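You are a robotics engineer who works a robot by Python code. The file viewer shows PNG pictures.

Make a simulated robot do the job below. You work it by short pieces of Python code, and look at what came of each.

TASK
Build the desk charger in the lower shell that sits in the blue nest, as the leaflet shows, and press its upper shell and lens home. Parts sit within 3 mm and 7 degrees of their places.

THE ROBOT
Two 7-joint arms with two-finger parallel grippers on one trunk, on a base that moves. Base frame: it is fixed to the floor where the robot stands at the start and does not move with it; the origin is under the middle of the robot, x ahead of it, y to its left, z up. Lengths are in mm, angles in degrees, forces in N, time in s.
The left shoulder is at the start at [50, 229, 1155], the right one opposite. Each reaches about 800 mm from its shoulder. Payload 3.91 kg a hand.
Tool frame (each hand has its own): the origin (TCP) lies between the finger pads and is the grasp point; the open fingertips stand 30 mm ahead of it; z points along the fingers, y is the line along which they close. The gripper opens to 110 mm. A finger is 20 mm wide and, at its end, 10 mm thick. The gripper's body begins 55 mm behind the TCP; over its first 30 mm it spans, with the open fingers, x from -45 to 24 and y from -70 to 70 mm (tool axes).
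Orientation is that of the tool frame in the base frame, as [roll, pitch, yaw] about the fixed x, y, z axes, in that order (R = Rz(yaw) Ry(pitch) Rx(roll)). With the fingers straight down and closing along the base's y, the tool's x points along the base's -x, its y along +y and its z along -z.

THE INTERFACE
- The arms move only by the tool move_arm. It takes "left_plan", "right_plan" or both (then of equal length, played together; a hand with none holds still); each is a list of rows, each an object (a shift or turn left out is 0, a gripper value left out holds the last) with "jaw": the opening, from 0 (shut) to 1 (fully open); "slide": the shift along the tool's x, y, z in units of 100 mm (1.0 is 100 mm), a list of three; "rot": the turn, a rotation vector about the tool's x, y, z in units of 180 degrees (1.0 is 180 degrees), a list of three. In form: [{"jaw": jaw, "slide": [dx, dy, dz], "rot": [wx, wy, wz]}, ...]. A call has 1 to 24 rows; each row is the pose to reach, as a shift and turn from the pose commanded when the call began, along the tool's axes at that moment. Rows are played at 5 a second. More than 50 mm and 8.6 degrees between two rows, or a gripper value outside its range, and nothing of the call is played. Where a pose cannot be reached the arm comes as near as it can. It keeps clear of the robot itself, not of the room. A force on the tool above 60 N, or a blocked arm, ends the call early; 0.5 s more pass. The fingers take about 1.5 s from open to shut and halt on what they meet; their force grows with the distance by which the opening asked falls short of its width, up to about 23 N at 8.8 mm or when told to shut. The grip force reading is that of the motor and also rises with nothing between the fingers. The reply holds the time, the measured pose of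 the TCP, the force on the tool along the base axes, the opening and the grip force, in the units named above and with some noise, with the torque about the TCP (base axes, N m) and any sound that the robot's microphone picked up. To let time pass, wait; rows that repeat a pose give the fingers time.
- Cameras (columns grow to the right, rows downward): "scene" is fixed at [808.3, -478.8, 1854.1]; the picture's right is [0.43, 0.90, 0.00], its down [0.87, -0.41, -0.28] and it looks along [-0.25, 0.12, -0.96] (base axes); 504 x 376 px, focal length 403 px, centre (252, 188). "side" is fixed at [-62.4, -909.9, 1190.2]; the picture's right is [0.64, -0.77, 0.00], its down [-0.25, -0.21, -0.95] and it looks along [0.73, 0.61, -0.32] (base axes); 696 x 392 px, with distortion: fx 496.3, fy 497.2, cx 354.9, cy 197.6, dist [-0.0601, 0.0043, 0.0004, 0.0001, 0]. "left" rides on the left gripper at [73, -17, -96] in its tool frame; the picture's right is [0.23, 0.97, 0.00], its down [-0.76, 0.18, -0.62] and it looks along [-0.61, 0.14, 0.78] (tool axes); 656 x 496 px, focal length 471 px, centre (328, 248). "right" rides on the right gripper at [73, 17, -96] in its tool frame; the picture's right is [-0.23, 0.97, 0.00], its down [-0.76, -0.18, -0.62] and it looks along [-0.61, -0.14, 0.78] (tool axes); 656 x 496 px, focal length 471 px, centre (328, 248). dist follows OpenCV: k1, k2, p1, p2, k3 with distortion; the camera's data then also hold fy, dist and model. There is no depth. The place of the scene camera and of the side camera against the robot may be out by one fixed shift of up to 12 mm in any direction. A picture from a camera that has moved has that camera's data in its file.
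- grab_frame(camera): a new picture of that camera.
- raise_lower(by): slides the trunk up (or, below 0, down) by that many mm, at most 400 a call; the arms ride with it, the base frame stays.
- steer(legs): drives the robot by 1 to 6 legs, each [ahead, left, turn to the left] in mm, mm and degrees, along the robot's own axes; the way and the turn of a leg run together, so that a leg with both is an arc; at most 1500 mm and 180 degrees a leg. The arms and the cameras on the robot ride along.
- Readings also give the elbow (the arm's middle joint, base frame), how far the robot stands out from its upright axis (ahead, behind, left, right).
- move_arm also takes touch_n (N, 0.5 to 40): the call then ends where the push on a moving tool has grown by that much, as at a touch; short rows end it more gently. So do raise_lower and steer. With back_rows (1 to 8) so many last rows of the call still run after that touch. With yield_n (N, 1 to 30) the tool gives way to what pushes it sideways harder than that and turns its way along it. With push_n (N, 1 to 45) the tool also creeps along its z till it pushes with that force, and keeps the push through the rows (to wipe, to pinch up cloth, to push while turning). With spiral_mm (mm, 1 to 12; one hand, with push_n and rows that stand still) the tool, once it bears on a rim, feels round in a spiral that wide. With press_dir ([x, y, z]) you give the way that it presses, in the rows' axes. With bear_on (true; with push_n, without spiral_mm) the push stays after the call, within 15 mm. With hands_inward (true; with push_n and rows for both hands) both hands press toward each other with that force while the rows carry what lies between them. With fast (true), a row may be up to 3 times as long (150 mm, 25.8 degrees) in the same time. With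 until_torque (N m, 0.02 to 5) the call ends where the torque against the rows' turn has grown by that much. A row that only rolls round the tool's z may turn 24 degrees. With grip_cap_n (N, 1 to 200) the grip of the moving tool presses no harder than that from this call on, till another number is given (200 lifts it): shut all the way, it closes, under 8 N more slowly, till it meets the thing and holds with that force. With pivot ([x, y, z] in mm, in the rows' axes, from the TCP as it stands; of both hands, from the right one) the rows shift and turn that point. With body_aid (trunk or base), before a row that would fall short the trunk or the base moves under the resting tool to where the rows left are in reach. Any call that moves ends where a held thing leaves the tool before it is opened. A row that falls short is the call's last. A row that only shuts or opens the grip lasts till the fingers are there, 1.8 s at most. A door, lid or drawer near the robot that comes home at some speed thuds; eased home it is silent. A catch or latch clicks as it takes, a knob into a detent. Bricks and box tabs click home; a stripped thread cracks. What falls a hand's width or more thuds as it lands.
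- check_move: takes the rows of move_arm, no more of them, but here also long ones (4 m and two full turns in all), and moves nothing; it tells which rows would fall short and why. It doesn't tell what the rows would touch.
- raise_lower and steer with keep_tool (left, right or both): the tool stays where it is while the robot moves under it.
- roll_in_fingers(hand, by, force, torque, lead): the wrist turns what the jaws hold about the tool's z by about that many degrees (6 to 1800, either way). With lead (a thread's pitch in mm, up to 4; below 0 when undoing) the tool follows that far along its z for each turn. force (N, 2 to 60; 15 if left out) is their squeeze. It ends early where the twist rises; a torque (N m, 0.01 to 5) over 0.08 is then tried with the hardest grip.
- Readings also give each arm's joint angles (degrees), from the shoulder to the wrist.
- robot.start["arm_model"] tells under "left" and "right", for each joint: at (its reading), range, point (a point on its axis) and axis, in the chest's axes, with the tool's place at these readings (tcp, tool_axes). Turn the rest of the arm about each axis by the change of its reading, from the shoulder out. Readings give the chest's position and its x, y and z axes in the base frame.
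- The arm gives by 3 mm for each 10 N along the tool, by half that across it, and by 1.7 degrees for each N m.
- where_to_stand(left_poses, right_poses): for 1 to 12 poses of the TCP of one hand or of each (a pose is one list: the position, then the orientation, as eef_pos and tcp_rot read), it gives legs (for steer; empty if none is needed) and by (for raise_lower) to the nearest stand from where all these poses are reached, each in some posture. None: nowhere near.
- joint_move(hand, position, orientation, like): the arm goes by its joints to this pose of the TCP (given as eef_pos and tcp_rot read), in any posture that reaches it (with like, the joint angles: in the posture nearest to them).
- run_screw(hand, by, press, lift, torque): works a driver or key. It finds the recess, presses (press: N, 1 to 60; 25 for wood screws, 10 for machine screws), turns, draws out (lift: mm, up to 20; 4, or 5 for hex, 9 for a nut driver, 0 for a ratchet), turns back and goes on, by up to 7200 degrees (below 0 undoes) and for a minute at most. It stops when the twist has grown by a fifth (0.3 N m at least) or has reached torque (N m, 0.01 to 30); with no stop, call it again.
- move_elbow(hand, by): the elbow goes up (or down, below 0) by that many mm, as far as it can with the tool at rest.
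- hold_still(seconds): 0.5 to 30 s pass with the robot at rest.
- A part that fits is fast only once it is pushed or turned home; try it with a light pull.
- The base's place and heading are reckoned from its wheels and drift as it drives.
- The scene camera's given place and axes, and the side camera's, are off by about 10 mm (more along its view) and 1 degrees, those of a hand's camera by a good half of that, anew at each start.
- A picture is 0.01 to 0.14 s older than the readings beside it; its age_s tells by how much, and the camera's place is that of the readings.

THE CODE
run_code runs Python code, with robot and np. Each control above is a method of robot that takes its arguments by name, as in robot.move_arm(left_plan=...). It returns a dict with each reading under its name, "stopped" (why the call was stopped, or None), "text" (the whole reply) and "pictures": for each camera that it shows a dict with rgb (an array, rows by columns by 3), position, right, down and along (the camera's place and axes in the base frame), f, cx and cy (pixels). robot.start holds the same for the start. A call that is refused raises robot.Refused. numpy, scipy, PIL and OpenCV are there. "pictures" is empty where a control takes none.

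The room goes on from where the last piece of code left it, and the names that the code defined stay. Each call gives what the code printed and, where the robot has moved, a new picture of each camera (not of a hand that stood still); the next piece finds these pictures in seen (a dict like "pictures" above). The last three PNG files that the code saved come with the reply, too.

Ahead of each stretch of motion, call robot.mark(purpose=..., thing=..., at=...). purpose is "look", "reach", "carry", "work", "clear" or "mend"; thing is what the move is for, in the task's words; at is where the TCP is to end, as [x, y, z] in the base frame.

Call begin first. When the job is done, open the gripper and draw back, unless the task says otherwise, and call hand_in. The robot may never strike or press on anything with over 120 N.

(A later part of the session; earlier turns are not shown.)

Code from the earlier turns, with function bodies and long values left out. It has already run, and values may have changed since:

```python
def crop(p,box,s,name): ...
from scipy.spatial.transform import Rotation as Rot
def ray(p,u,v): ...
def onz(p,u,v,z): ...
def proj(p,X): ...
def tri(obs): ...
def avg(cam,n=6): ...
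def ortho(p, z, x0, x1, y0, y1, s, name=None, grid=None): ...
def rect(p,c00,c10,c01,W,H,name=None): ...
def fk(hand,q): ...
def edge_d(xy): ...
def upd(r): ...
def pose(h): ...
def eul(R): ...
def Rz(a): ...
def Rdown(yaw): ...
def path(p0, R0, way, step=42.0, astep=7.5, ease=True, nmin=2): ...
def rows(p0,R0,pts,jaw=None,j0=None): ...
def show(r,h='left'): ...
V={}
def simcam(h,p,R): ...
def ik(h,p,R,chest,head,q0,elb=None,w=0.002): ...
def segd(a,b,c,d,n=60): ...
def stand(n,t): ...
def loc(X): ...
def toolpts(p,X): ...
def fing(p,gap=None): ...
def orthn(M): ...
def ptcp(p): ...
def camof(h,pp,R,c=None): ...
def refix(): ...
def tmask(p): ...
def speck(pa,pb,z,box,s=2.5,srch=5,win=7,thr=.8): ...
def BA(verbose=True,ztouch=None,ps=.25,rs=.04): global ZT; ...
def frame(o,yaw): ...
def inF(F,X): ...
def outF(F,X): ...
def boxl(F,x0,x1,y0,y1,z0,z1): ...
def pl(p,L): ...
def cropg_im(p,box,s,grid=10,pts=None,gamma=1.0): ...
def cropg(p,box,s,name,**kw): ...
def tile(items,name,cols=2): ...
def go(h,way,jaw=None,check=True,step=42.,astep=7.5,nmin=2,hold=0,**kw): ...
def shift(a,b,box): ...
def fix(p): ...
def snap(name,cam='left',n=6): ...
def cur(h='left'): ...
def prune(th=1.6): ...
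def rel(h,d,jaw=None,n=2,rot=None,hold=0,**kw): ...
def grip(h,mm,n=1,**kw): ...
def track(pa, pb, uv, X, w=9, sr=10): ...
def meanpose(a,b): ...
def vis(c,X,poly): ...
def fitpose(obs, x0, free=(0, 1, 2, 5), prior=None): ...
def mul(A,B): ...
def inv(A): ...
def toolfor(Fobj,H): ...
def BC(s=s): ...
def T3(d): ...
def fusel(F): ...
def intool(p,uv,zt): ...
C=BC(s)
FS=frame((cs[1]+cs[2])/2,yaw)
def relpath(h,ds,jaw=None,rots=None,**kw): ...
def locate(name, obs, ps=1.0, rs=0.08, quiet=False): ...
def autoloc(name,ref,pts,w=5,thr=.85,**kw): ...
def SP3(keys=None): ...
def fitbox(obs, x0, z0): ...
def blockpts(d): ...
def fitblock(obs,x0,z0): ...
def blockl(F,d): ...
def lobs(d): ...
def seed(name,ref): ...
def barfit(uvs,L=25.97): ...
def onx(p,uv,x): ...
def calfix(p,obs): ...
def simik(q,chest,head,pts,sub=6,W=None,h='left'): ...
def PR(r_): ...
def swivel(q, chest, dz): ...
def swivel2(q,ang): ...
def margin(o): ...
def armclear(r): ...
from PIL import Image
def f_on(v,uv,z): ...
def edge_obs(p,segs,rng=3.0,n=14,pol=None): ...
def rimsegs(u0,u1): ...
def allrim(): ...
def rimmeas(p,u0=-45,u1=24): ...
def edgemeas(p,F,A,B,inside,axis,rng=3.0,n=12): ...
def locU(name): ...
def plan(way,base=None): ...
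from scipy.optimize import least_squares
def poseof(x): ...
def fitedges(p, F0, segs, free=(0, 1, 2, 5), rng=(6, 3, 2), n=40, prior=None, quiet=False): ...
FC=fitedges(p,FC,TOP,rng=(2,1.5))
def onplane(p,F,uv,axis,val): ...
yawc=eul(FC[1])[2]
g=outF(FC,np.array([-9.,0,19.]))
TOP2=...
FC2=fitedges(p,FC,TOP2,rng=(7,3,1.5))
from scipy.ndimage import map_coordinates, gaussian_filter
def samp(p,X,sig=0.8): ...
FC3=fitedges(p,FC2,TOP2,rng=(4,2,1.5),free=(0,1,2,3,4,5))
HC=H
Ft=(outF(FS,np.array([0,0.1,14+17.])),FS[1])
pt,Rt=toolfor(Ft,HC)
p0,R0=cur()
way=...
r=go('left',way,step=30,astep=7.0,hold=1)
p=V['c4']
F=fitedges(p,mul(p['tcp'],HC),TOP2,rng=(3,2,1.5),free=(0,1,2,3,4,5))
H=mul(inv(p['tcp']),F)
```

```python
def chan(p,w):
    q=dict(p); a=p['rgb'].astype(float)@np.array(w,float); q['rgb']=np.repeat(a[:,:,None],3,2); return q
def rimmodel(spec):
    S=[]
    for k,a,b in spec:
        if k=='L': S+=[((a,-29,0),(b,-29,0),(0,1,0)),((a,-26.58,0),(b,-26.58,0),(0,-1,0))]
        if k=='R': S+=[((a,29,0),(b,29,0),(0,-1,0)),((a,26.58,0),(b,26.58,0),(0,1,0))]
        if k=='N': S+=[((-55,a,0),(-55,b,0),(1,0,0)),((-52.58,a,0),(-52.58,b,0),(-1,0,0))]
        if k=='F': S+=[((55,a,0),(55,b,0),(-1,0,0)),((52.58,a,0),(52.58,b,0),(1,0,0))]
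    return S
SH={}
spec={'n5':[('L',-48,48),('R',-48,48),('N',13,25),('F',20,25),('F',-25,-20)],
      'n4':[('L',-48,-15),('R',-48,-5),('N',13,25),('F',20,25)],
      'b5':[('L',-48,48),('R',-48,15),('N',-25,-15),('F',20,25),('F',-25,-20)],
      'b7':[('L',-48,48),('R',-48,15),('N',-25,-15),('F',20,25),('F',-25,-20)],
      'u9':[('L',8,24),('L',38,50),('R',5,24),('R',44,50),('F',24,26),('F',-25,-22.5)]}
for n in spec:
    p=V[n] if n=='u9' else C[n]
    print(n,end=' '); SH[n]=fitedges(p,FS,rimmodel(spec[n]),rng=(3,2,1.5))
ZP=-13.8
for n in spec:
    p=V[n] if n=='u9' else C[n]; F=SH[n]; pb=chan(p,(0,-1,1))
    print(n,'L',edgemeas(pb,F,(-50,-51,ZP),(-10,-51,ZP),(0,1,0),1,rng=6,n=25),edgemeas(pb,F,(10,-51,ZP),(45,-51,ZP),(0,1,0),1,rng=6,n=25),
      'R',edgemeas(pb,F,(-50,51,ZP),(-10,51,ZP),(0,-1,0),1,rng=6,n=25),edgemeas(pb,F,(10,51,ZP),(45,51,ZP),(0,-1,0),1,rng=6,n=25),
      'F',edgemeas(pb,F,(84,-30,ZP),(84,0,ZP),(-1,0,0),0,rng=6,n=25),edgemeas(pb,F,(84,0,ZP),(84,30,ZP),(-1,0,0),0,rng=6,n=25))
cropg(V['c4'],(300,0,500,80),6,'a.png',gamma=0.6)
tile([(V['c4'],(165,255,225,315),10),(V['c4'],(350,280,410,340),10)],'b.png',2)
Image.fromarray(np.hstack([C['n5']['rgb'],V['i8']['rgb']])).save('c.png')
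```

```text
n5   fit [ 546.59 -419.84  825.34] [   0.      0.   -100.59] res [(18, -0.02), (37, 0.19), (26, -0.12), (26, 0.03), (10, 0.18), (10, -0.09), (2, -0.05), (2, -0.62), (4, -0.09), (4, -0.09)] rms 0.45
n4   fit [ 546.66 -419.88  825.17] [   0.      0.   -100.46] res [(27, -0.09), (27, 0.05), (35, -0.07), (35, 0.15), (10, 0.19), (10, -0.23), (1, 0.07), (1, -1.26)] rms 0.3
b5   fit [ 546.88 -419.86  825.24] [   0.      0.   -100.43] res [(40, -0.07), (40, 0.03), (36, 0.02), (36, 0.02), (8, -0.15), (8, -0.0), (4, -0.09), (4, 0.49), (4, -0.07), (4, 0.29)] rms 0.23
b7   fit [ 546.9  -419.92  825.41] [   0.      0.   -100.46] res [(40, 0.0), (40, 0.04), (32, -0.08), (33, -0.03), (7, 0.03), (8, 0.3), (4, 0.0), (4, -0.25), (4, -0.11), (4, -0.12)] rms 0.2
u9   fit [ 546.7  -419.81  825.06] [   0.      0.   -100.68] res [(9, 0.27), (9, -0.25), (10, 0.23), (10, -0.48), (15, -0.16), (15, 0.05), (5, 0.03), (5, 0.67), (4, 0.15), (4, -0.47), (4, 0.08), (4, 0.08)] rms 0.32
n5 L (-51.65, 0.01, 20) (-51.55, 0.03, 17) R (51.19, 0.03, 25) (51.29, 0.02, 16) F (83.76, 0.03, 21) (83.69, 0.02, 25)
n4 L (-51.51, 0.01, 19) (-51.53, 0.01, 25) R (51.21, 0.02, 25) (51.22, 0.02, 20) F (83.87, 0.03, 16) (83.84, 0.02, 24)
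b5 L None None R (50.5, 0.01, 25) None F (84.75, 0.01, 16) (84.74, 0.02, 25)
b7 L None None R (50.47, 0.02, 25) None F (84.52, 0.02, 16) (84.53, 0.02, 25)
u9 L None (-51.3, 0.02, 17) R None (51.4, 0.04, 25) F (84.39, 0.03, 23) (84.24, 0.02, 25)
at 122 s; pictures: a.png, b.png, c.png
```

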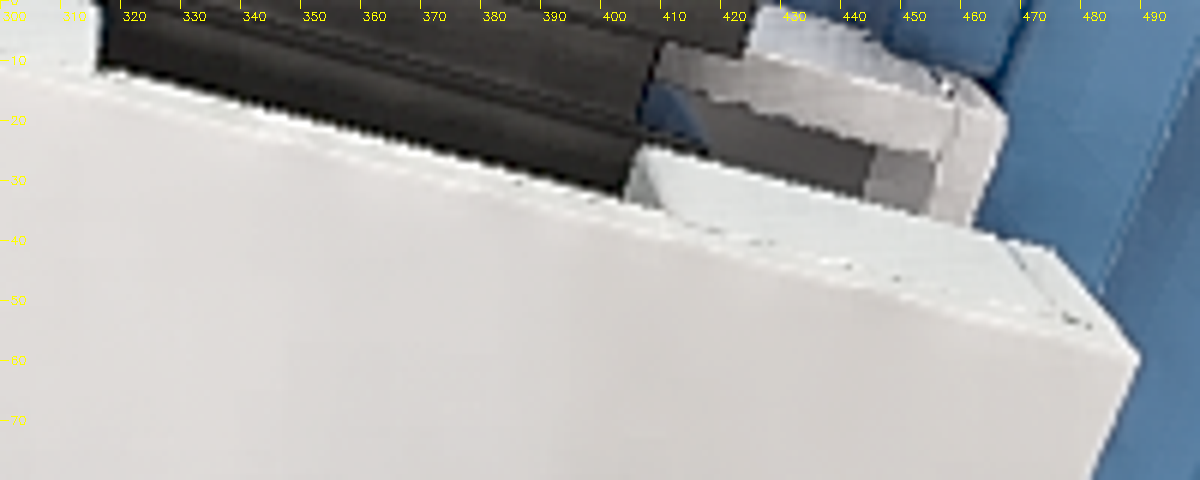

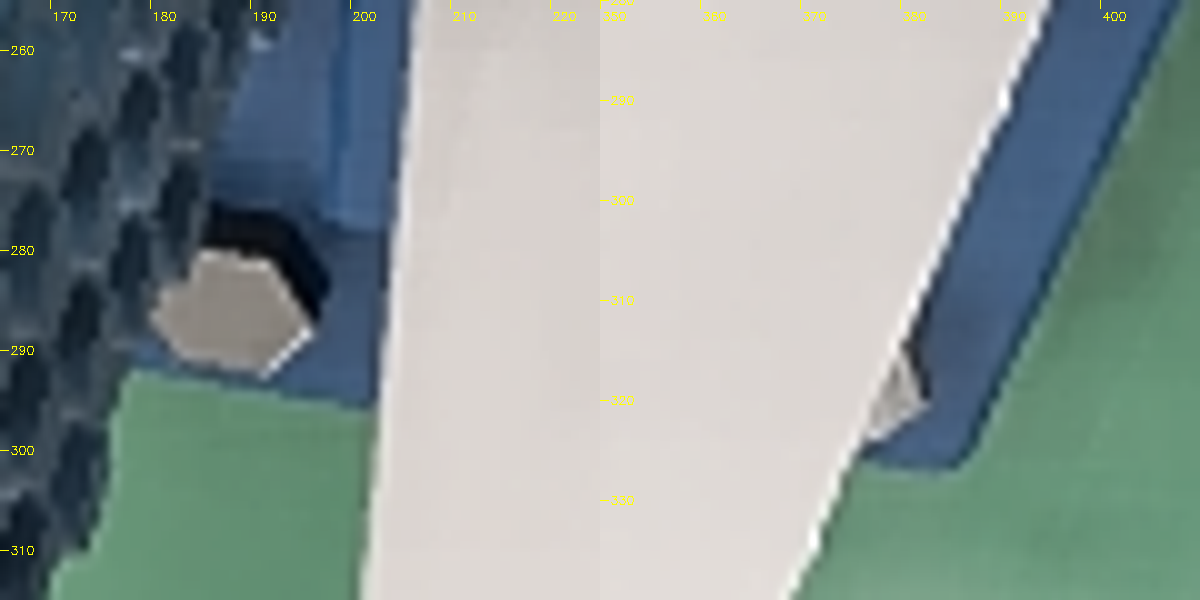

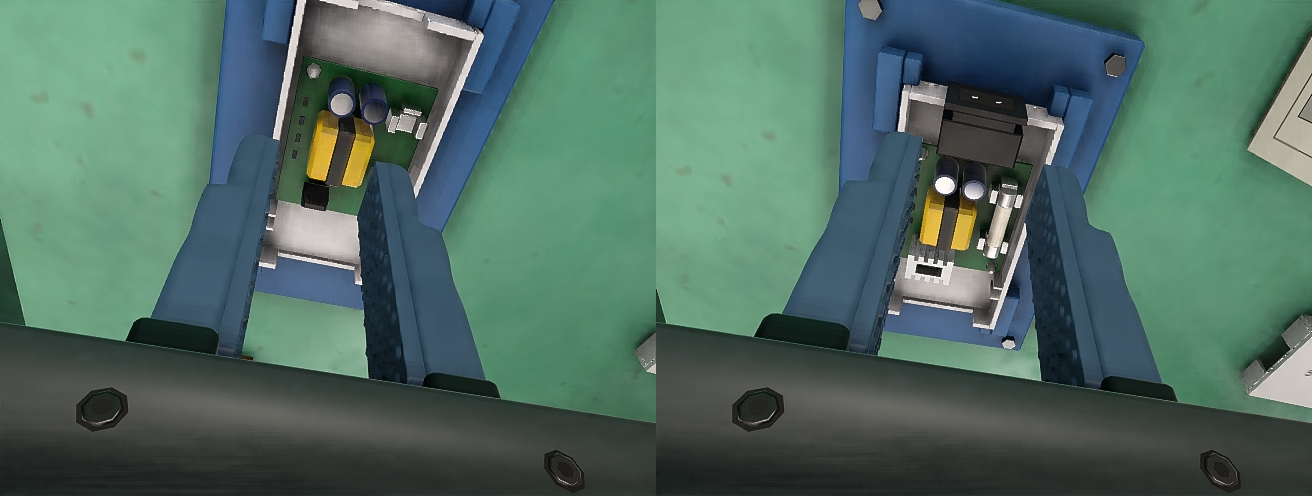

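```python
def linefit(p,F,A,B,inside,axis,rng=4.0,n=30):
    A=np.array(A,float);B=np.array(B,float);z=A[2]
    Aw,Bw=outF(F,A),outF(F,B)
    mid=(Aw+Bw)/2; uv=proj(p,mid)[0]; d=proj(p,mid+(Bw-Aw)/50)[0]-uv; d/=np.linalg.norm(d); nn=np.array([-d[1],d[0]])
    c=proj(p,outF(F,(A+B)/2+np.array(inside,float)))[0]
    eo=edge_obs(p,[(Aw,Bw,np.sign(np.dot(c-uv,nn)))],n=n,rng=rng)
    if len(eo)<6: return None
    P=np.array([onplane(p,F,o[2],2,z) for o in eo]); x=P[:,1-axis]; y=P[:,axis]; xm=x.mean()
    s=least_squares(lambda k:k[0]+k[1]*(x-xm)-y,[np.median(y),0],loss='cauchy',f_scale=0.05)
    return dict(at=round(float(xm),1),val=round(float(s.x[0]),2),deg=round(float(np.degrees(s.x[1])),2),n=int((abs(s.fun)<0.12).sum()))
for n,(a,b),(c,d) in (('n4',(-50,-15),(-50,-5)),('h4',(-40,10),(-40,25)),('u9',(8,24),(5,24)),('u6',(5,24),(0,24))):
    p=V[n]; pb=chan(p,(0,-1,1))
    print(n,'rimL',linefit(p,FS,(a,-29,0),(b,-29,0),(0,1,0),1,rng=6),'rimR',linefit(p,FS,(c,29,0),(d,29,0),(0,-1,0),1,rng=6))
    print('    plL',linefit(pb,FS,(a,-51.4,ZP),(b+25,-51.4,ZP),(0,1,0),1,rng=6),'plR',linefit(pb,FS,(c,51.4,ZP),(d+25,51.4,ZP),(0,-1,0),1,rng=6))
def locC(name,verbose=True,near=True):
    p=V[name]; pb=chan(p,(0,-1,1))
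    L=linefit(pb,FS,(-45,-51.4,ZP),(-5,-51.4,ZP),(0,1,0),1,rng=7,n=40); R=linefit(pb,FS,(-55,51.4,ZP),(0,51.4,ZP),(0,-1,0),1,rng=7,n=40)
    R2=linefit(pb,FS,(52,51.4,ZP),(80,51.4,ZP),(0,-1,0),1,rng=7)
    Fe=edgemeas(pb,FS,(84,-45,ZP),(84,-37,ZP),(-1,0,0),0,rng=6)
    print(name,'L',L,'R',R,'R2',R2,'F',Fe)
    if near:
        print('  rim N in',edgemeas(p,FS,(-52.58,15,0),(-52.58,25,0),(-1,0,0),0,rng=5),'N out',edgemeas(p,FS,(-55,15,0),(-55,25,0),(-1,0,0),0,rng=5),
          'R out',edgemeas(p,FS,(-54,29,0),(-50,29,0),(0,-1,0),1,rng=5),'R in',edgemeas(p,FS,(-52,26.58,0),(-50,26.58,0),(0,1,0),1,rng=5))
    G=mul(inv(FS),mul(p['tcp'],HC)); print('  held',np.round(G[0],2),np.round(eul(G[1]),2),'cam',np.round(inF(FS,p['position']),1))
locC('c4')
p=V['c4']
for nm,uv,z in (('Ro',(467.8,18.6),0),('Ri',(456,25.3),0),('No',(410,7),0),('b4',(188,286.3),-10.8)): print(nm,np.round(onplane(p,FS,uv,2,z),2))
# did the shell stay put in the fingers?
import cv2
a=V['c3']['rgb'][90:300,290:370].mean(2).astype(np.float32); b=V['c4']['rgb'][90:300,290:370].mean(2).astype(np.float32)
hp=lambda x:x-cv2.GaussianBlur(x,(0,0),3)
print(cv2.phaseCorrelate(hp(a),hp(b)))
```

```text
n4 rimL {'at': -31.3, 'val': -28.76, 'deg': -0.14, 'n': 24} rimR {'at': -27.5, 'val': 29.15, 'deg': -0.08, 'n': 30}
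    plL {'at': -14.9, 'val': -51.23, 'deg': -0.05, 'n': 25} plR {'at': -15.0, 'val': 51.38, 'deg': -0.06, 'n': 30}
h4 rimL {'at': -5.6, 'val': -27.59, 'deg': 0.09, 'n': 18} rimR {'at': -3.9, 'val': 30.4, 'deg': -0.02, 'n': 27}
    plL {'at': 11.6, 'val': -50.58, 'deg': -0.08, 'n': 19} plR {'at': 8.3, 'val': 52.25, 'deg': -0.03, 'n': 28}
u9 rimL {'at': 18.5, 'val': -28.93, 'deg': -0.11, 'n': 21} rimR {'at': 14.5, 'val': 28.87, 'deg': -0.09, 'n': 30}
    plL {'at': 35.6, 'val': -51.33, 'deg': -0.02, 'n': 20} plR {'at': 27.0, 'val': 51.22, 'deg': -0.02, 'n': 30}
u6 rimL {'at': 15.7, 'val': -28.31, 'deg': -0.41, 'n': 26} rimR {'at': 12.0, 'val': 29.34, 'deg': -0.44, 'n': 30}
    plL {'at': 32.1, 'val': -50.59, 'deg': 0.01, 'n': 23} plR {'at': 24.5, 'val': 51.63, 'deg': 0.07, 'n': 30}
c4 L {'at': -20.4, 'val': -51.33, 'deg': 0.07, 'n': 31} R {'at': -27.4, 'val': 51.75, 'deg': 0.09, 'n': 39} R2 {'at': 66.2, 'val': 51.89, 'deg': -0.04, 'n': 30} F (84.8, 0.16, 12)
  rim N in (-52.41, 0.05, 12) N out (-54.48, 0.05, 9) R out (29.66, 0.02, 12) R in (27.25, 0.06, 12)
  held [ 1.86 -0.9  32.78] [-0.09  0.16  0.55] cam [-76.4 -14.2 142. ]
Ro [-55.09  29.26   0.  ]
Ri [-52.72  26.78   0.  ]
No [-54.08  12.78   0.  ]
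b4 [ 76.98 -42.5  -10.8 ]
((-0.0013337088671505626, -0.03725427896539202), 0.9694988155806507)
at 122 s; pictures: none, as the robot has not moved
```

```python
from PIL import ImageDraw
def ov(p,box,s,lines,name,gamma=1.0):
    im=np.clip((p['rgb']/255.)**gamma*255,0,255).astype(np.uint8)
    I=Image.fromarray(im).resize(((box[2]-box[0])*s,(box[3]-box[1])*s),Image.BICUBIC,box=box); D=ImageDraw.Draw(I)
    for A,B,col in lines:
        uv=(proj(p,np.array([A,B]))-np.array(box[:2]))*s; D.line([tuple(uv[0]),tuple(uv[1])],fill=col,width=1)
    for x in range(box[0]//10*10+10,box[2],10): D.line([((x-box[0])*s,0),((x-box[0])*s,8)],fill='yellow'); D.text(((x-box[0])*s+2,8),str(x),fill='yellow')
    for y in range(box[1]//10*10+10,box[3],10): D.line([(0,(y-box[1])*s),(8,(y-box[1])*s)],fill='yellow'); D.text((10,(y-box[1])*s-4),str(y),fill='yellow')
    if name: I.save(name)
    return I
def lns(F,pts,col,closed=False):
    P=[outF(F,np.array(x,float)) for x in pts]; return [(P[i],P[i+1],col) for i in range(len(P)-1)]+([(P[-1],P[0],col)] if closed else [])
def rimlines(F,col='red'):
    return lns(F,[(-40,29,0),(-55,29,0),(-55,11.15,0),(-52.58,11.15,0),(-52.58,26.58,0),(-40,26.58,0)],col)+lns(F,[(-55,29,0),(-55,29,-14),(-55,11.15,-14)],col)
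def uplines(F,col='lime'):
    return lns(F,[(-40,29,0),(-55,29,0),(-55,-29,0),(-40,-29,0)],col)+lns(F,[(-55,29,0),(-55,29,-14),(-55,11.15,-14),(-55,11.15,-2.4),(-55,-11.15,-2.4),(-55,-11.15,-14),(-55,-29,-14)],col)
p=V['c4']
ov(p,(395,0,495,65),13,rimlines(FS)+uplines(mul(p['tcp'],HC)),'a.png',gamma=1.6)
ov(p,(395,0,495,65),13,[],'b.png',gamma=0.55)
q5=C['n5']; ov(q5,(410,0,510,65),13,rimlines(SH['n5']),'c.png',gamma=1.3)
```

```text
at 122 s; pictures: a.png, b.png, c.png
```

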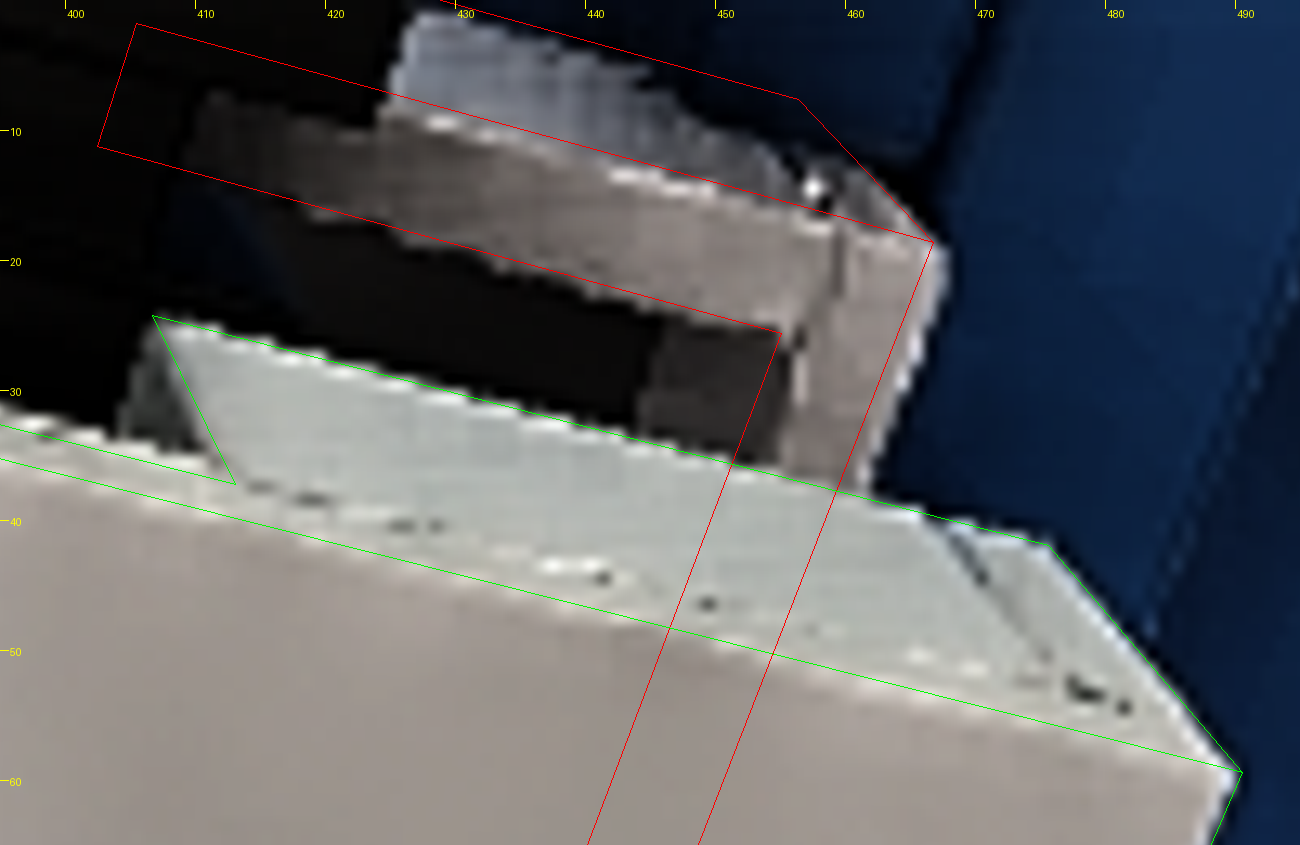

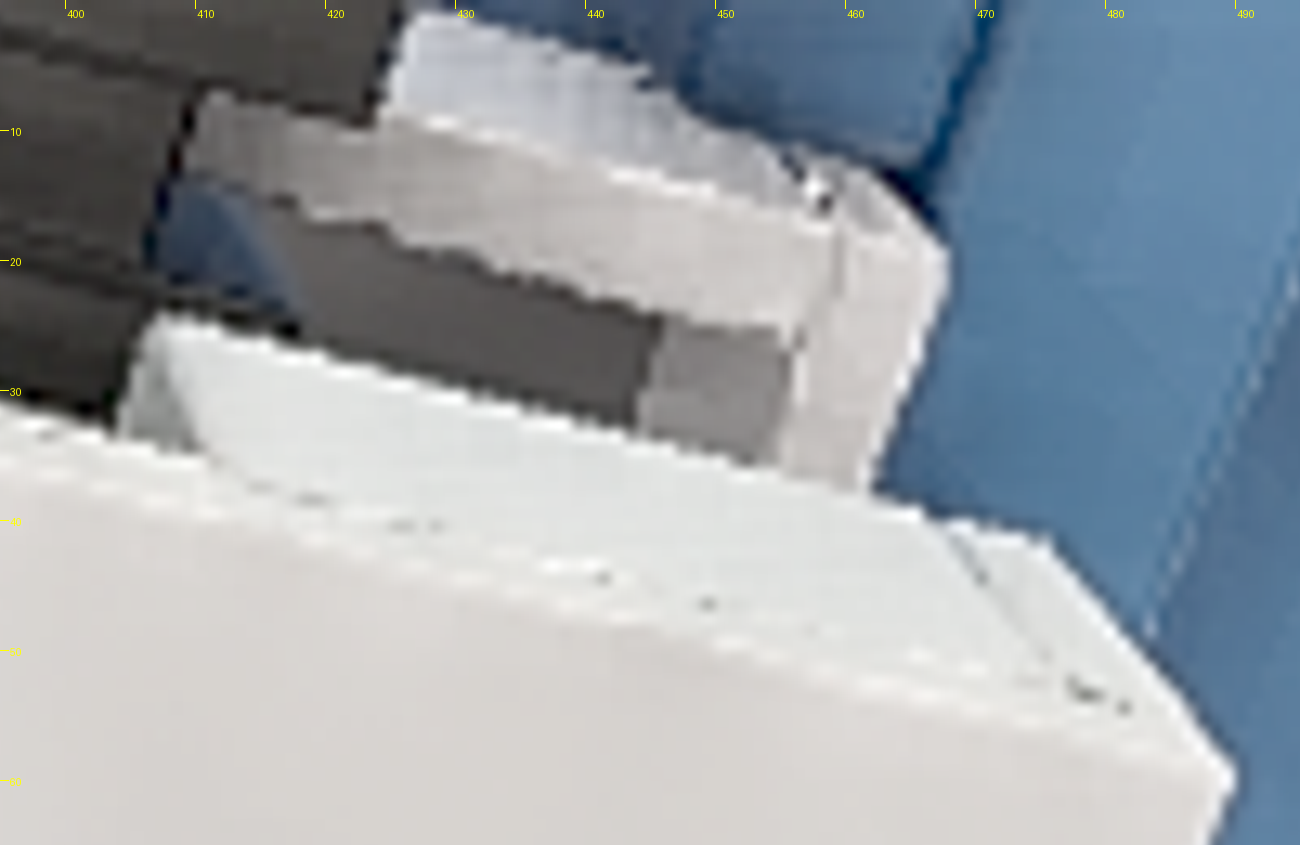

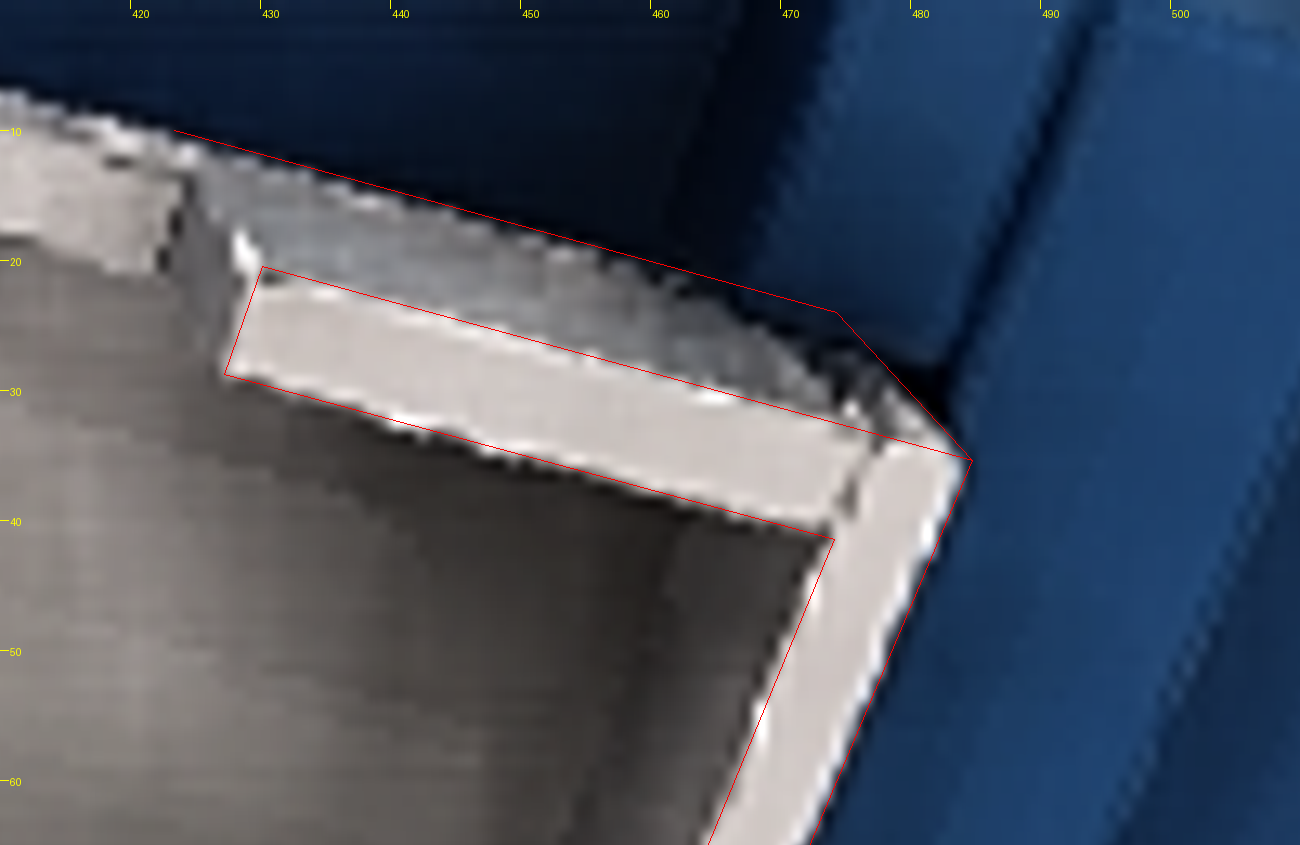

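```python
p=V['c4']
for nm,uv in (('flange inner corner',(423.8,10.4)),('groove bottom near',(410.3,6.8)),('groove bottom far',(406,21.5))): print(nm,np.round(onplane(p,FS,uv,2,9.9),2))
ov(p,(310,0,440,45),10,[],'a.png',gamma=0.35)
def correct(name,Ft,frac=1.0,fr=1.0):
    # returns world shift of TCP and world rotation vector that bring the held shell to Ft
    p=V[name]; pt,Rt=toolfor(Ft,HC); p0,R0=p['tcp']
    return pt-p0, Rot.from_matrix(Rt@R0.T).as_rotvec()
Ft=mul(FS,poseof([0.1,0.33,14+14.5,-0.14,-0.03,-0.08]))
d,w=correct('c4',Ft); print(d,np.degrees(w))
p0,R0=cur()
fr=0.85
way=[(p0+d*np.array([fr,fr,1])*k,Rot.from_rotvec(w*fr*k).as_matrix()@R0,None) for k in (0.4,0.8,1,1)]
r=upd(robot.move_arm(left_plan=plan(way))); show(r)
snap('c5'); locC('c5')
p=V['c5']
ov(p,(395,0,495,65),13,rimlines(FS)+uplines(mul(p['tcp'],HC)),'b.png',gamma=1.3)
```

```text
flange inner corner [-55.72  14.57   9.9 ]
groove bottom near [-55.69  10.95   9.9 ]
groove bottom far [-52.17  11.04   9.9 ]
[ 1.66  1.55 -4.31] [-0.18  0.08 -0.63]
t 122.7 stop None pos [548.1, -409.1, 871.5] rot [179.8, 0.0, 79.3] F [-0.4, -0.2, -0.3] T [-0.03, 0.04, 0.01] gap 57.6 grip 22.5 q [40.3, 80.0, -88.3, 126.1, 51.1, -59.1, 37.8] elb [726.7, -227.1, 1225.0] chest [186.9, -213.7, 1283.0]
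  >> left joints allow a turn about the tool's z of: [210.0, -130.0]
  >> stops so far: 1
c5 tcp [ 548.67 -409.84  871.49] [179.86   0.05  79.28] cam-rd [ 1.91 -2.48 -0.05]
c5 L {'at': -22.5, 'val': -50.99, 'deg': -0.03, 'n': 35} R {'at': -28.9, 'val': 51.48, 'deg': 0.0, 'n': 37} R2 {'at': 66.0, 'val': 51.44, 'deg': -0.05, 'n': 30} F (82.96, 0.15, 12)
  rim N in (-53.45, 0.06, 12) N out (-55.38, 0.03, 10) R out (29.49, 0.02, 4) R in None
  held [-0.58  0.29 27.67] [-0.05  0.15 -0.07] cam [-79.  -12.3 136.8]
at 123 s; pictures: scene, left, side, a.png, b.png
```

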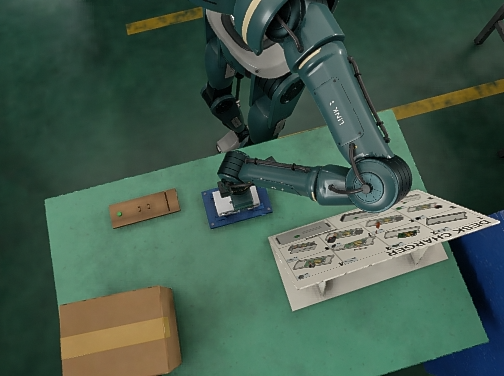

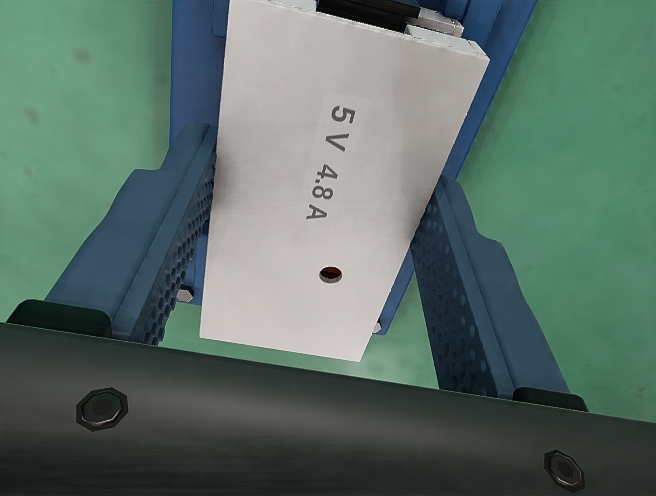

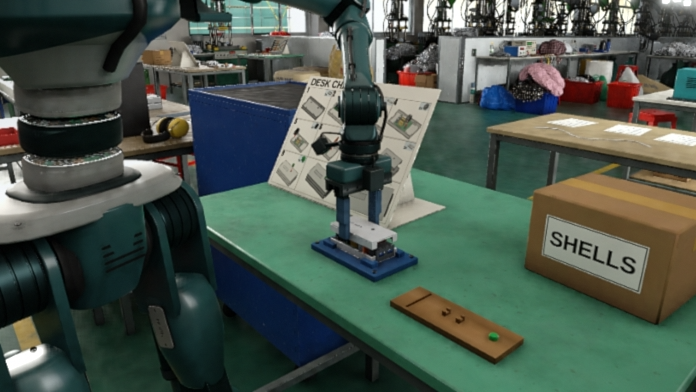

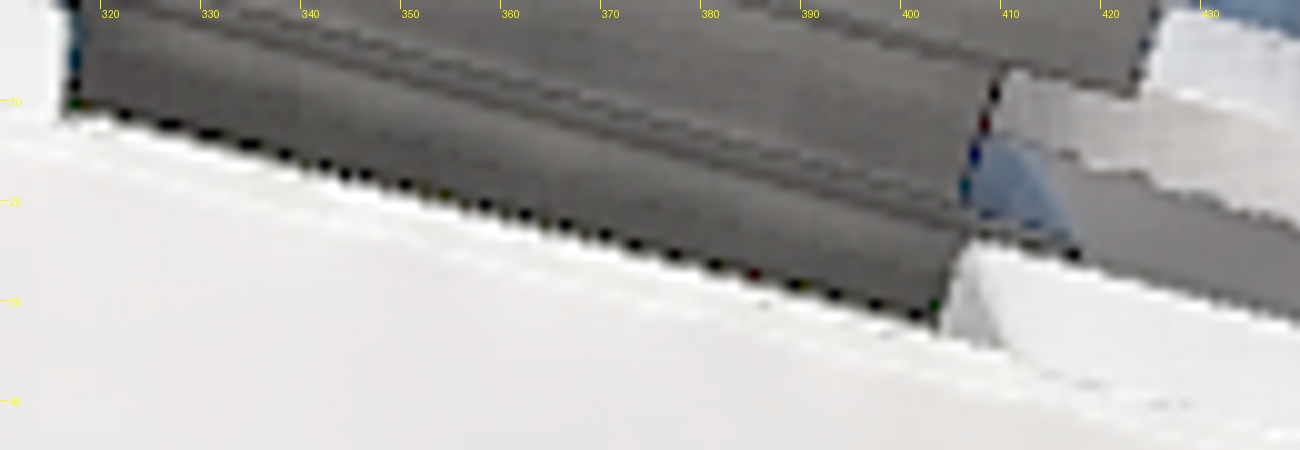

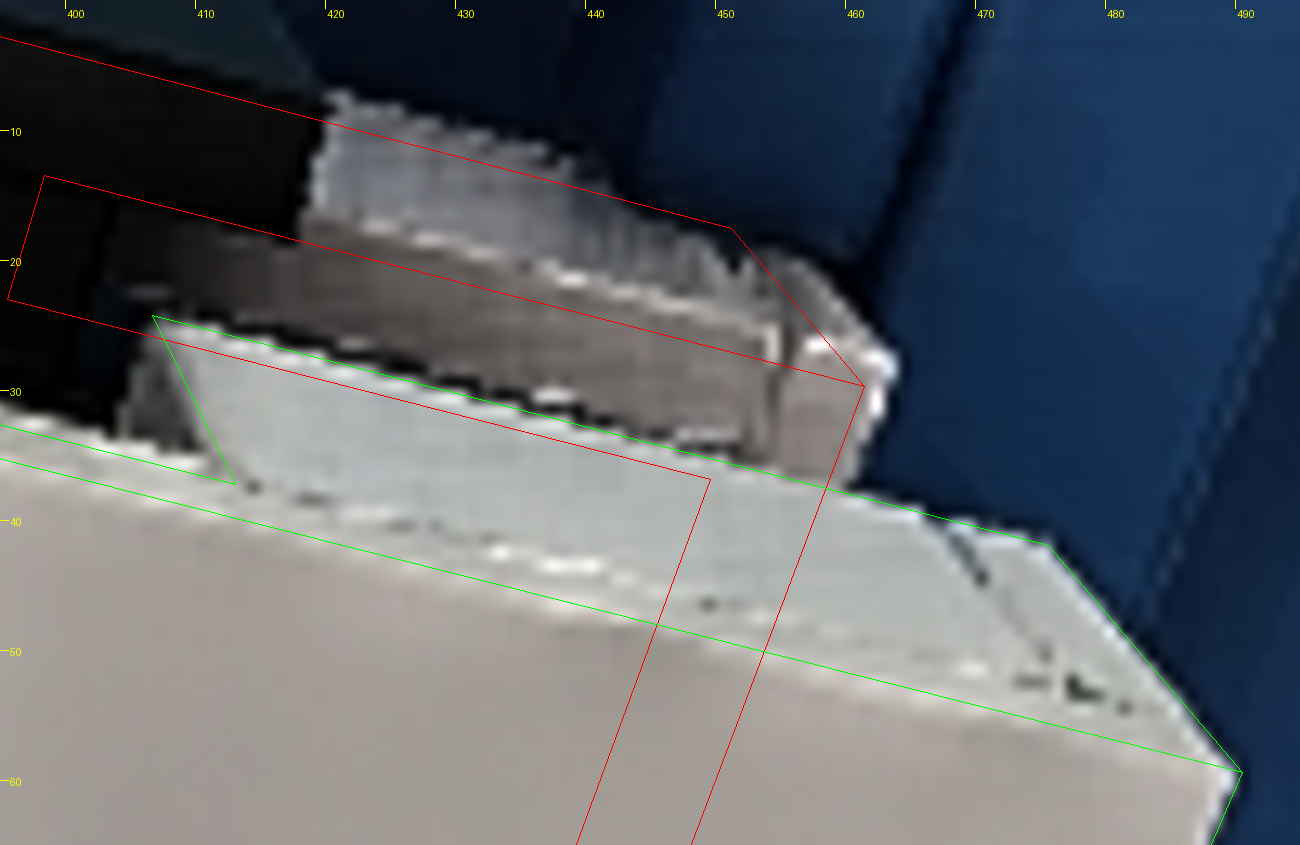

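```python
t=FS[1]@np.array([-0.2,0.0,0])
r=relpath('left',[t+[0,0,-1.2],t+[0,0,-2.4],t+[0,0,-3.0]],touch_n=3)
snap('c6'); locC('c6')
p=V['c6']
ov(p,(395,0,495,65),13,rimlines(FS)+uplines(mul(p['tcp'],HC)),'b.png',gamma=0.6)
```

```text
t 123.6 stop None pos [548.1, -410.2, 868.7] rot [179.8, 0.0, 79.3] F [-0.1, 0.6, -0.2] T [0.01, 0.03, 0.01] gap 57.6 grip 22.6 q [45.3, 80.0, -93.7, 126.0, 51.2, -58.3, 38.5] elb [725.8, -234.8, 1227.9] chest [186.5, -213.9, 1279.3]
  >> left joints allow a turn about the tool's z of: [210.0, -130.0]
  >> stops so far: 1
  moved [-0.58 -0.72 -2.64] [-0.01 -0.03  0.03]
c6 tcp [ 548.1  -410.56  868.85] [179.83   0.06  79.32] cam-rd [-0.01 -1.21  0.49]
c6 L {'at': -22.4, 'val': -51.53, 'deg': -0.02, 'n': 35} R {'at': -28.3, 'val': 50.7, 'deg': -0.03, 'n': 36} R2 {'at': 65.7, 'val': 50.62, 'deg': -0.07, 'n': 30} F (83.01, 0.15, 12)
  rim N in (-53.18, 0.02, 7) N out (-54.96, 0.03, 11) R out (28.83, 0.04, 5) R in (27.11, 0.0, 3)
  held [ 0.24 -0.13 25.03] [-0.02  0.14 -0.04] cam [-78.1 -12.8 134.2]
at 124 s; pictures: scene, side, b.png
```

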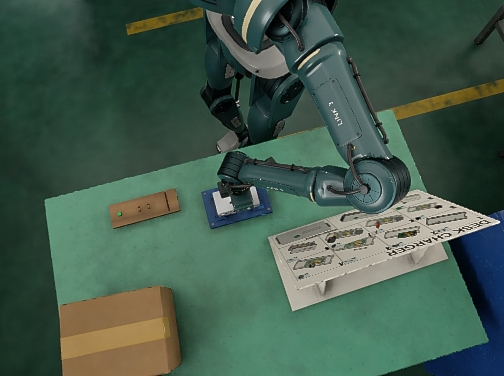

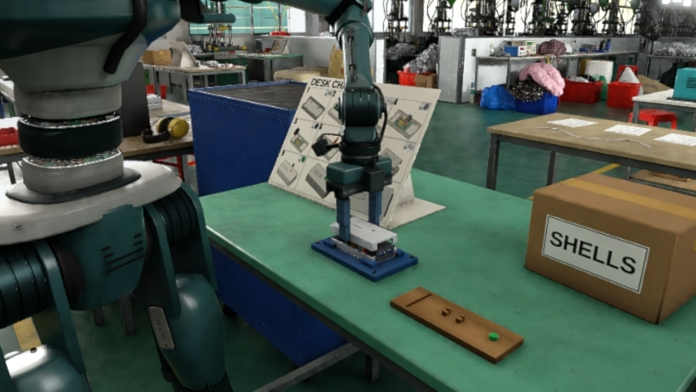

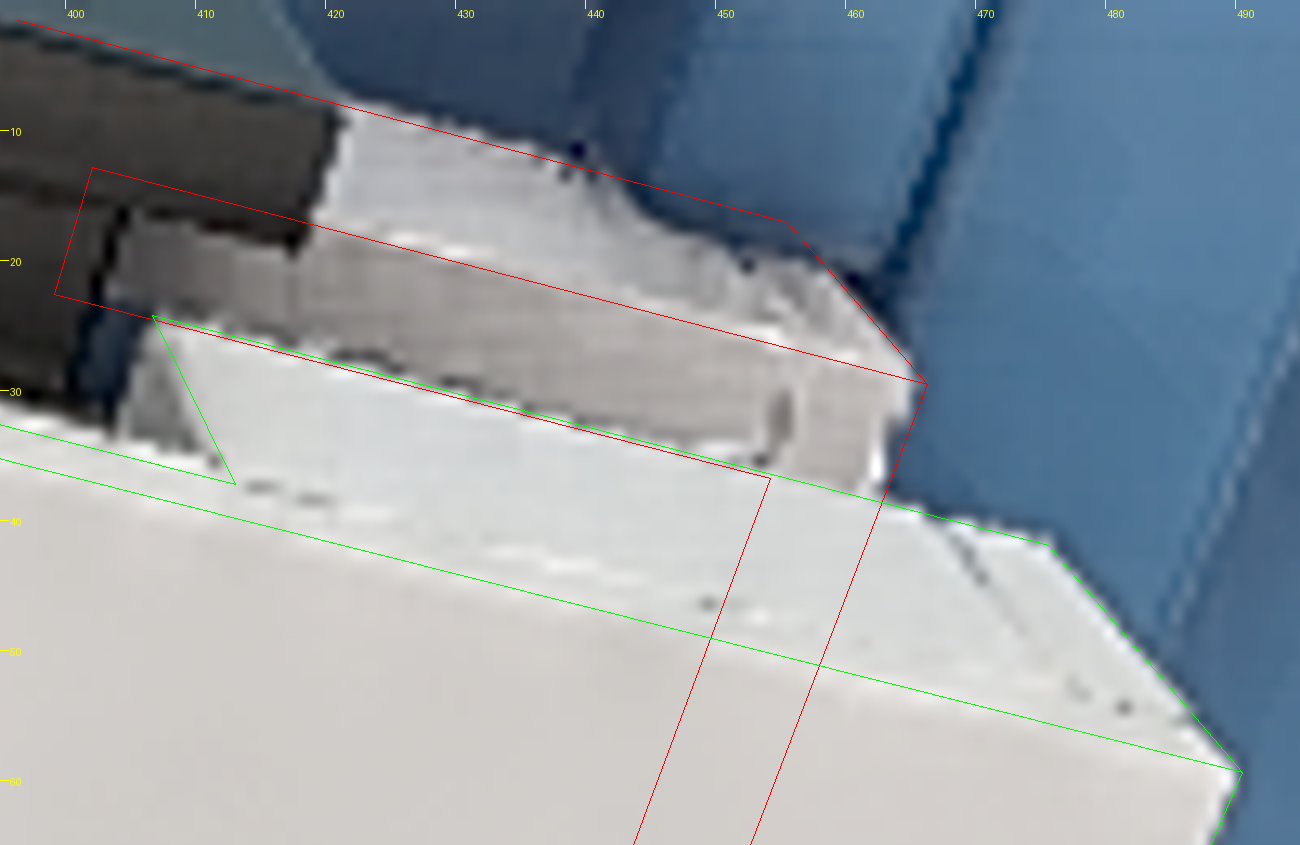

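```python
t=FS[1]@np.array([-0.65,-0.08,0])
r=relpath('left',[t+[0,0,-0.3],t+[0,0,-0.6]],touch_n=3)
snap('c7'); locC('c7')
def flange(name):
    p=V[name]
    return edgemeas(p,FS,(-56.1,11.3,9.6),(-56.1,13.6,9.6),(1,0,0),0,rng=6), edgemeas(p,FS,(-55.5,10.8,9.6),(-54.5,10.8,9.6),(0,1,0),1,rng=4)
for n in ('c4','c5','c6','c7'):
    G=mul(inv(FS),mul(V[n]['tcp'],HC)); print(n,flange(n),'held wall out',np.round(outF(G,np.array([-55,11.15,-14])),2))
p=V['c7']
ov(p,(395,0,495,65),13,rimlines(FS)+uplines(mul(p['tcp'],HC)),'b.png',gamma=0.6)
```

```text
t 124.2 stop None pos [548.4, -409.6, 868.1] rot [179.8, 0.0, 79.3] F [-0.3, -0.2, -0.1] T [0.0, -0.01, 0.01] gap 57.6 grip 23.3 q [45.1, 79.9, -93.7, 125.8, 51.1, -58.2, 38.5] elb [723.9, -235.8, 1227.1] chest [186.6, -213.8, 1279.4]
  >> left joints allow a turn about the tool's z of: [210.0, -130.0]
  >> stops so far: 1
  moved [ 0.35  0.5  -0.53] [ 0.02 -0.01 -0.03]
c7 tcp [ 548.44 -410.07  868.32] [179.83   0.04  79.29] cam-rd [ 0.14 -1.55  0.74]
c7 L {'at': -22.4, 'val': -51.49, 'deg': -0.07, 'n': 35} R {'at': -28.9, 'val': 51.15, 'deg': -0.04, 'n': 36} R2 {'at': 65.9, 'val': 51.06, 'deg': -0.12, 'n': 30} F (83.54, 0.16, 12)
  rim N in None N out (-54.95, 0.07, 11) R out (29.52, 0.28, 7) R in (27.23, 0.03, 6)
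  held [-0.32  0.12 24.5 ] [-0.02  0.16 -0.06] cam [-78.7 -12.5 133.7]
c4 ((-55.65, 0.01, 12), (11.22, 0.0, 12)) held wall out [-53.28   9.7   18.92]
c5 ((-54.87, 0.04, 11), (11.18, 0.0, 12)) held wall out [-55.6  11.5  13.8]
c6 ((-56.11, 0.01, 12), (10.43, 0.04, 12)) held wall out [-54.79  11.05  11.16]
c7 ((-55.19, 0.01, 12), (11.63, 0.02, 12)) held wall out [-55.35  11.32  10.65]
at 124 s; pictures: scene, side, b.png
```

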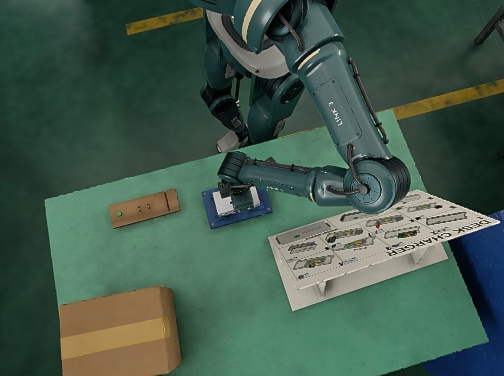

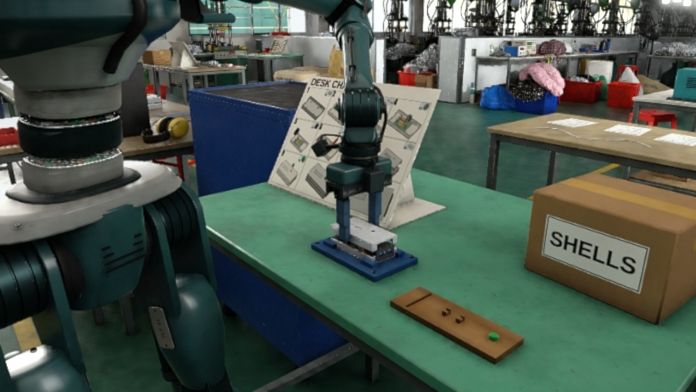

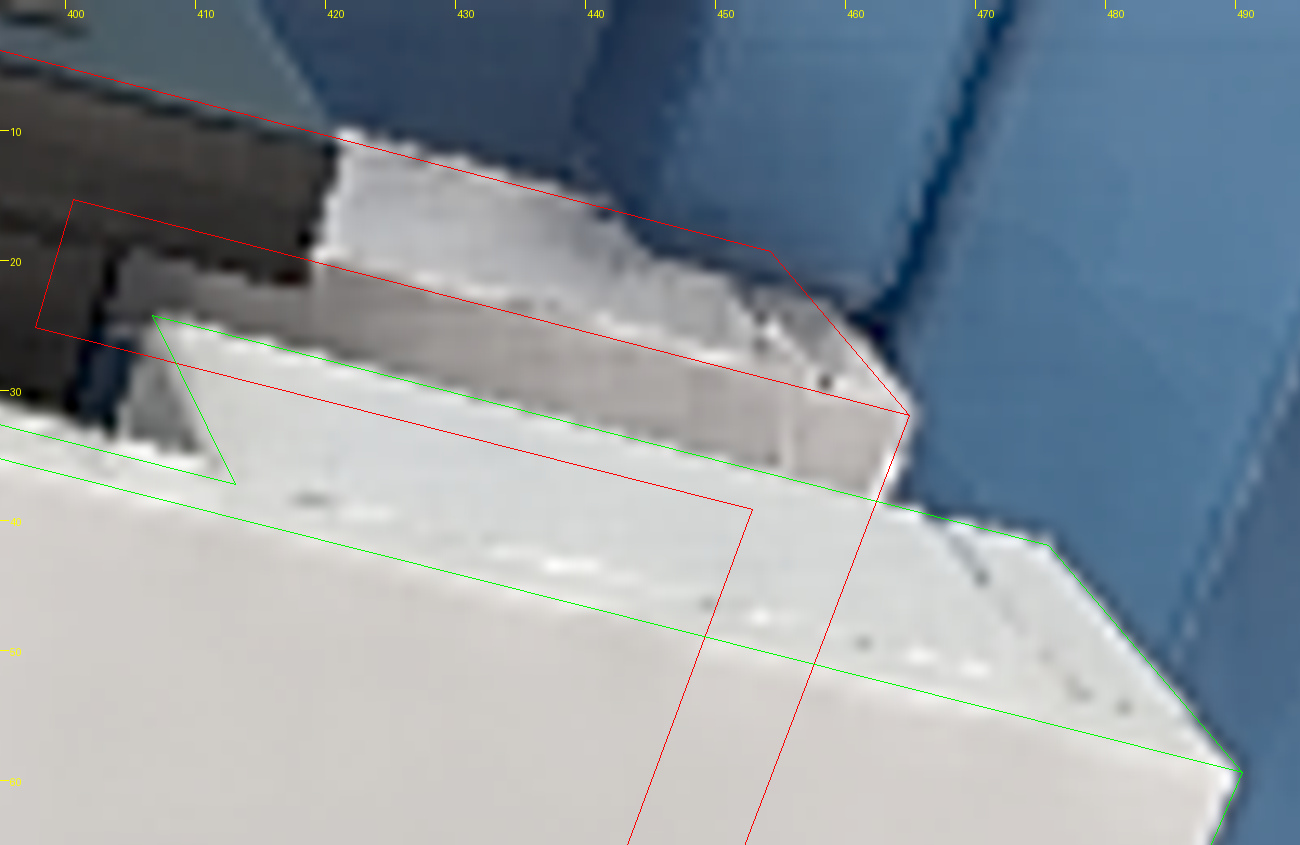

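```python
t=FS[1]@np.array([-0.22,-0.27,0])
r=relpath('left',[t+[0,0,-z] for z in (0.1,0.8,1.8,3,4.5,6,7.2,8.4,9.4,10.4,11.4,12.2)],touch_n=5)
print([l for l in r['text'].split('\n') if 'sound' in l or 'hear' in l or 'touch' in l])
snap('c8'); locC('c8')
p=V['c8']
ov(p,(395,0,505,75),12,rimlines(FS)+uplines(mul(p['tcp'],HC)),'b.png',gamma=0.8)
```

```text
t 125.7 stop stopped in row 5 (left hand): the force on the tool changed by as much as was asked; the commanded pose now lies on the row's line, as far along as the tool got pos [547.8, -409.6, 868.0] rot [180.0, 0.2, 79.3] F [0.6, 0.3, 0.7] T [-0.03, 0.03, -0.01] gap 57.6 grip 22.5 q [44.8, 80.0, -93.8, 125.9, 50.5, -57.8, 38.8] elb [724.7, -237.1, 1229.3] chest [186.5, -213.7, 1279.4]
  >> left joints allow a turn about the tool's z of: [210.0, -130.0]
  >> stops so far: 1
  >> stopped in row 5 (left hand): the force on the tool changed by as much as was asked; the commanded pose now lies on the row's line, as far along as the tool got
  moved [-0.49  0.34 -0.5 ] [-0.22  0.22  0.  ]
[]
c8 tcp [ 547.95 -409.72  867.82] [-179.99    0.29   79.29] cam-rd [ 0.5  -0.42 -0.61]
c8 L {'at': -22.4, 'val': -51.52, 'deg': -0.01, 'n': 35} R {'at': -28.2, 'val': 51.21, 'deg': -0.02, 'n': 36} R2 {'at': 65.9, 'val': 51.13, 'deg': -0.13, 'n': 30} F (84.37, 0.19, 12)
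  rim N in None N out (-54.38, 0.05, 12) R out (29.12, 0.06, 5) R in (25.67, 0.02, 4)
  held [-0.49 -0.49 24.04] [-0.2  -0.09 -0.06] cam [-79.3 -12.8 132.9]
at 126 s; pictures: scene, side, b.png
```

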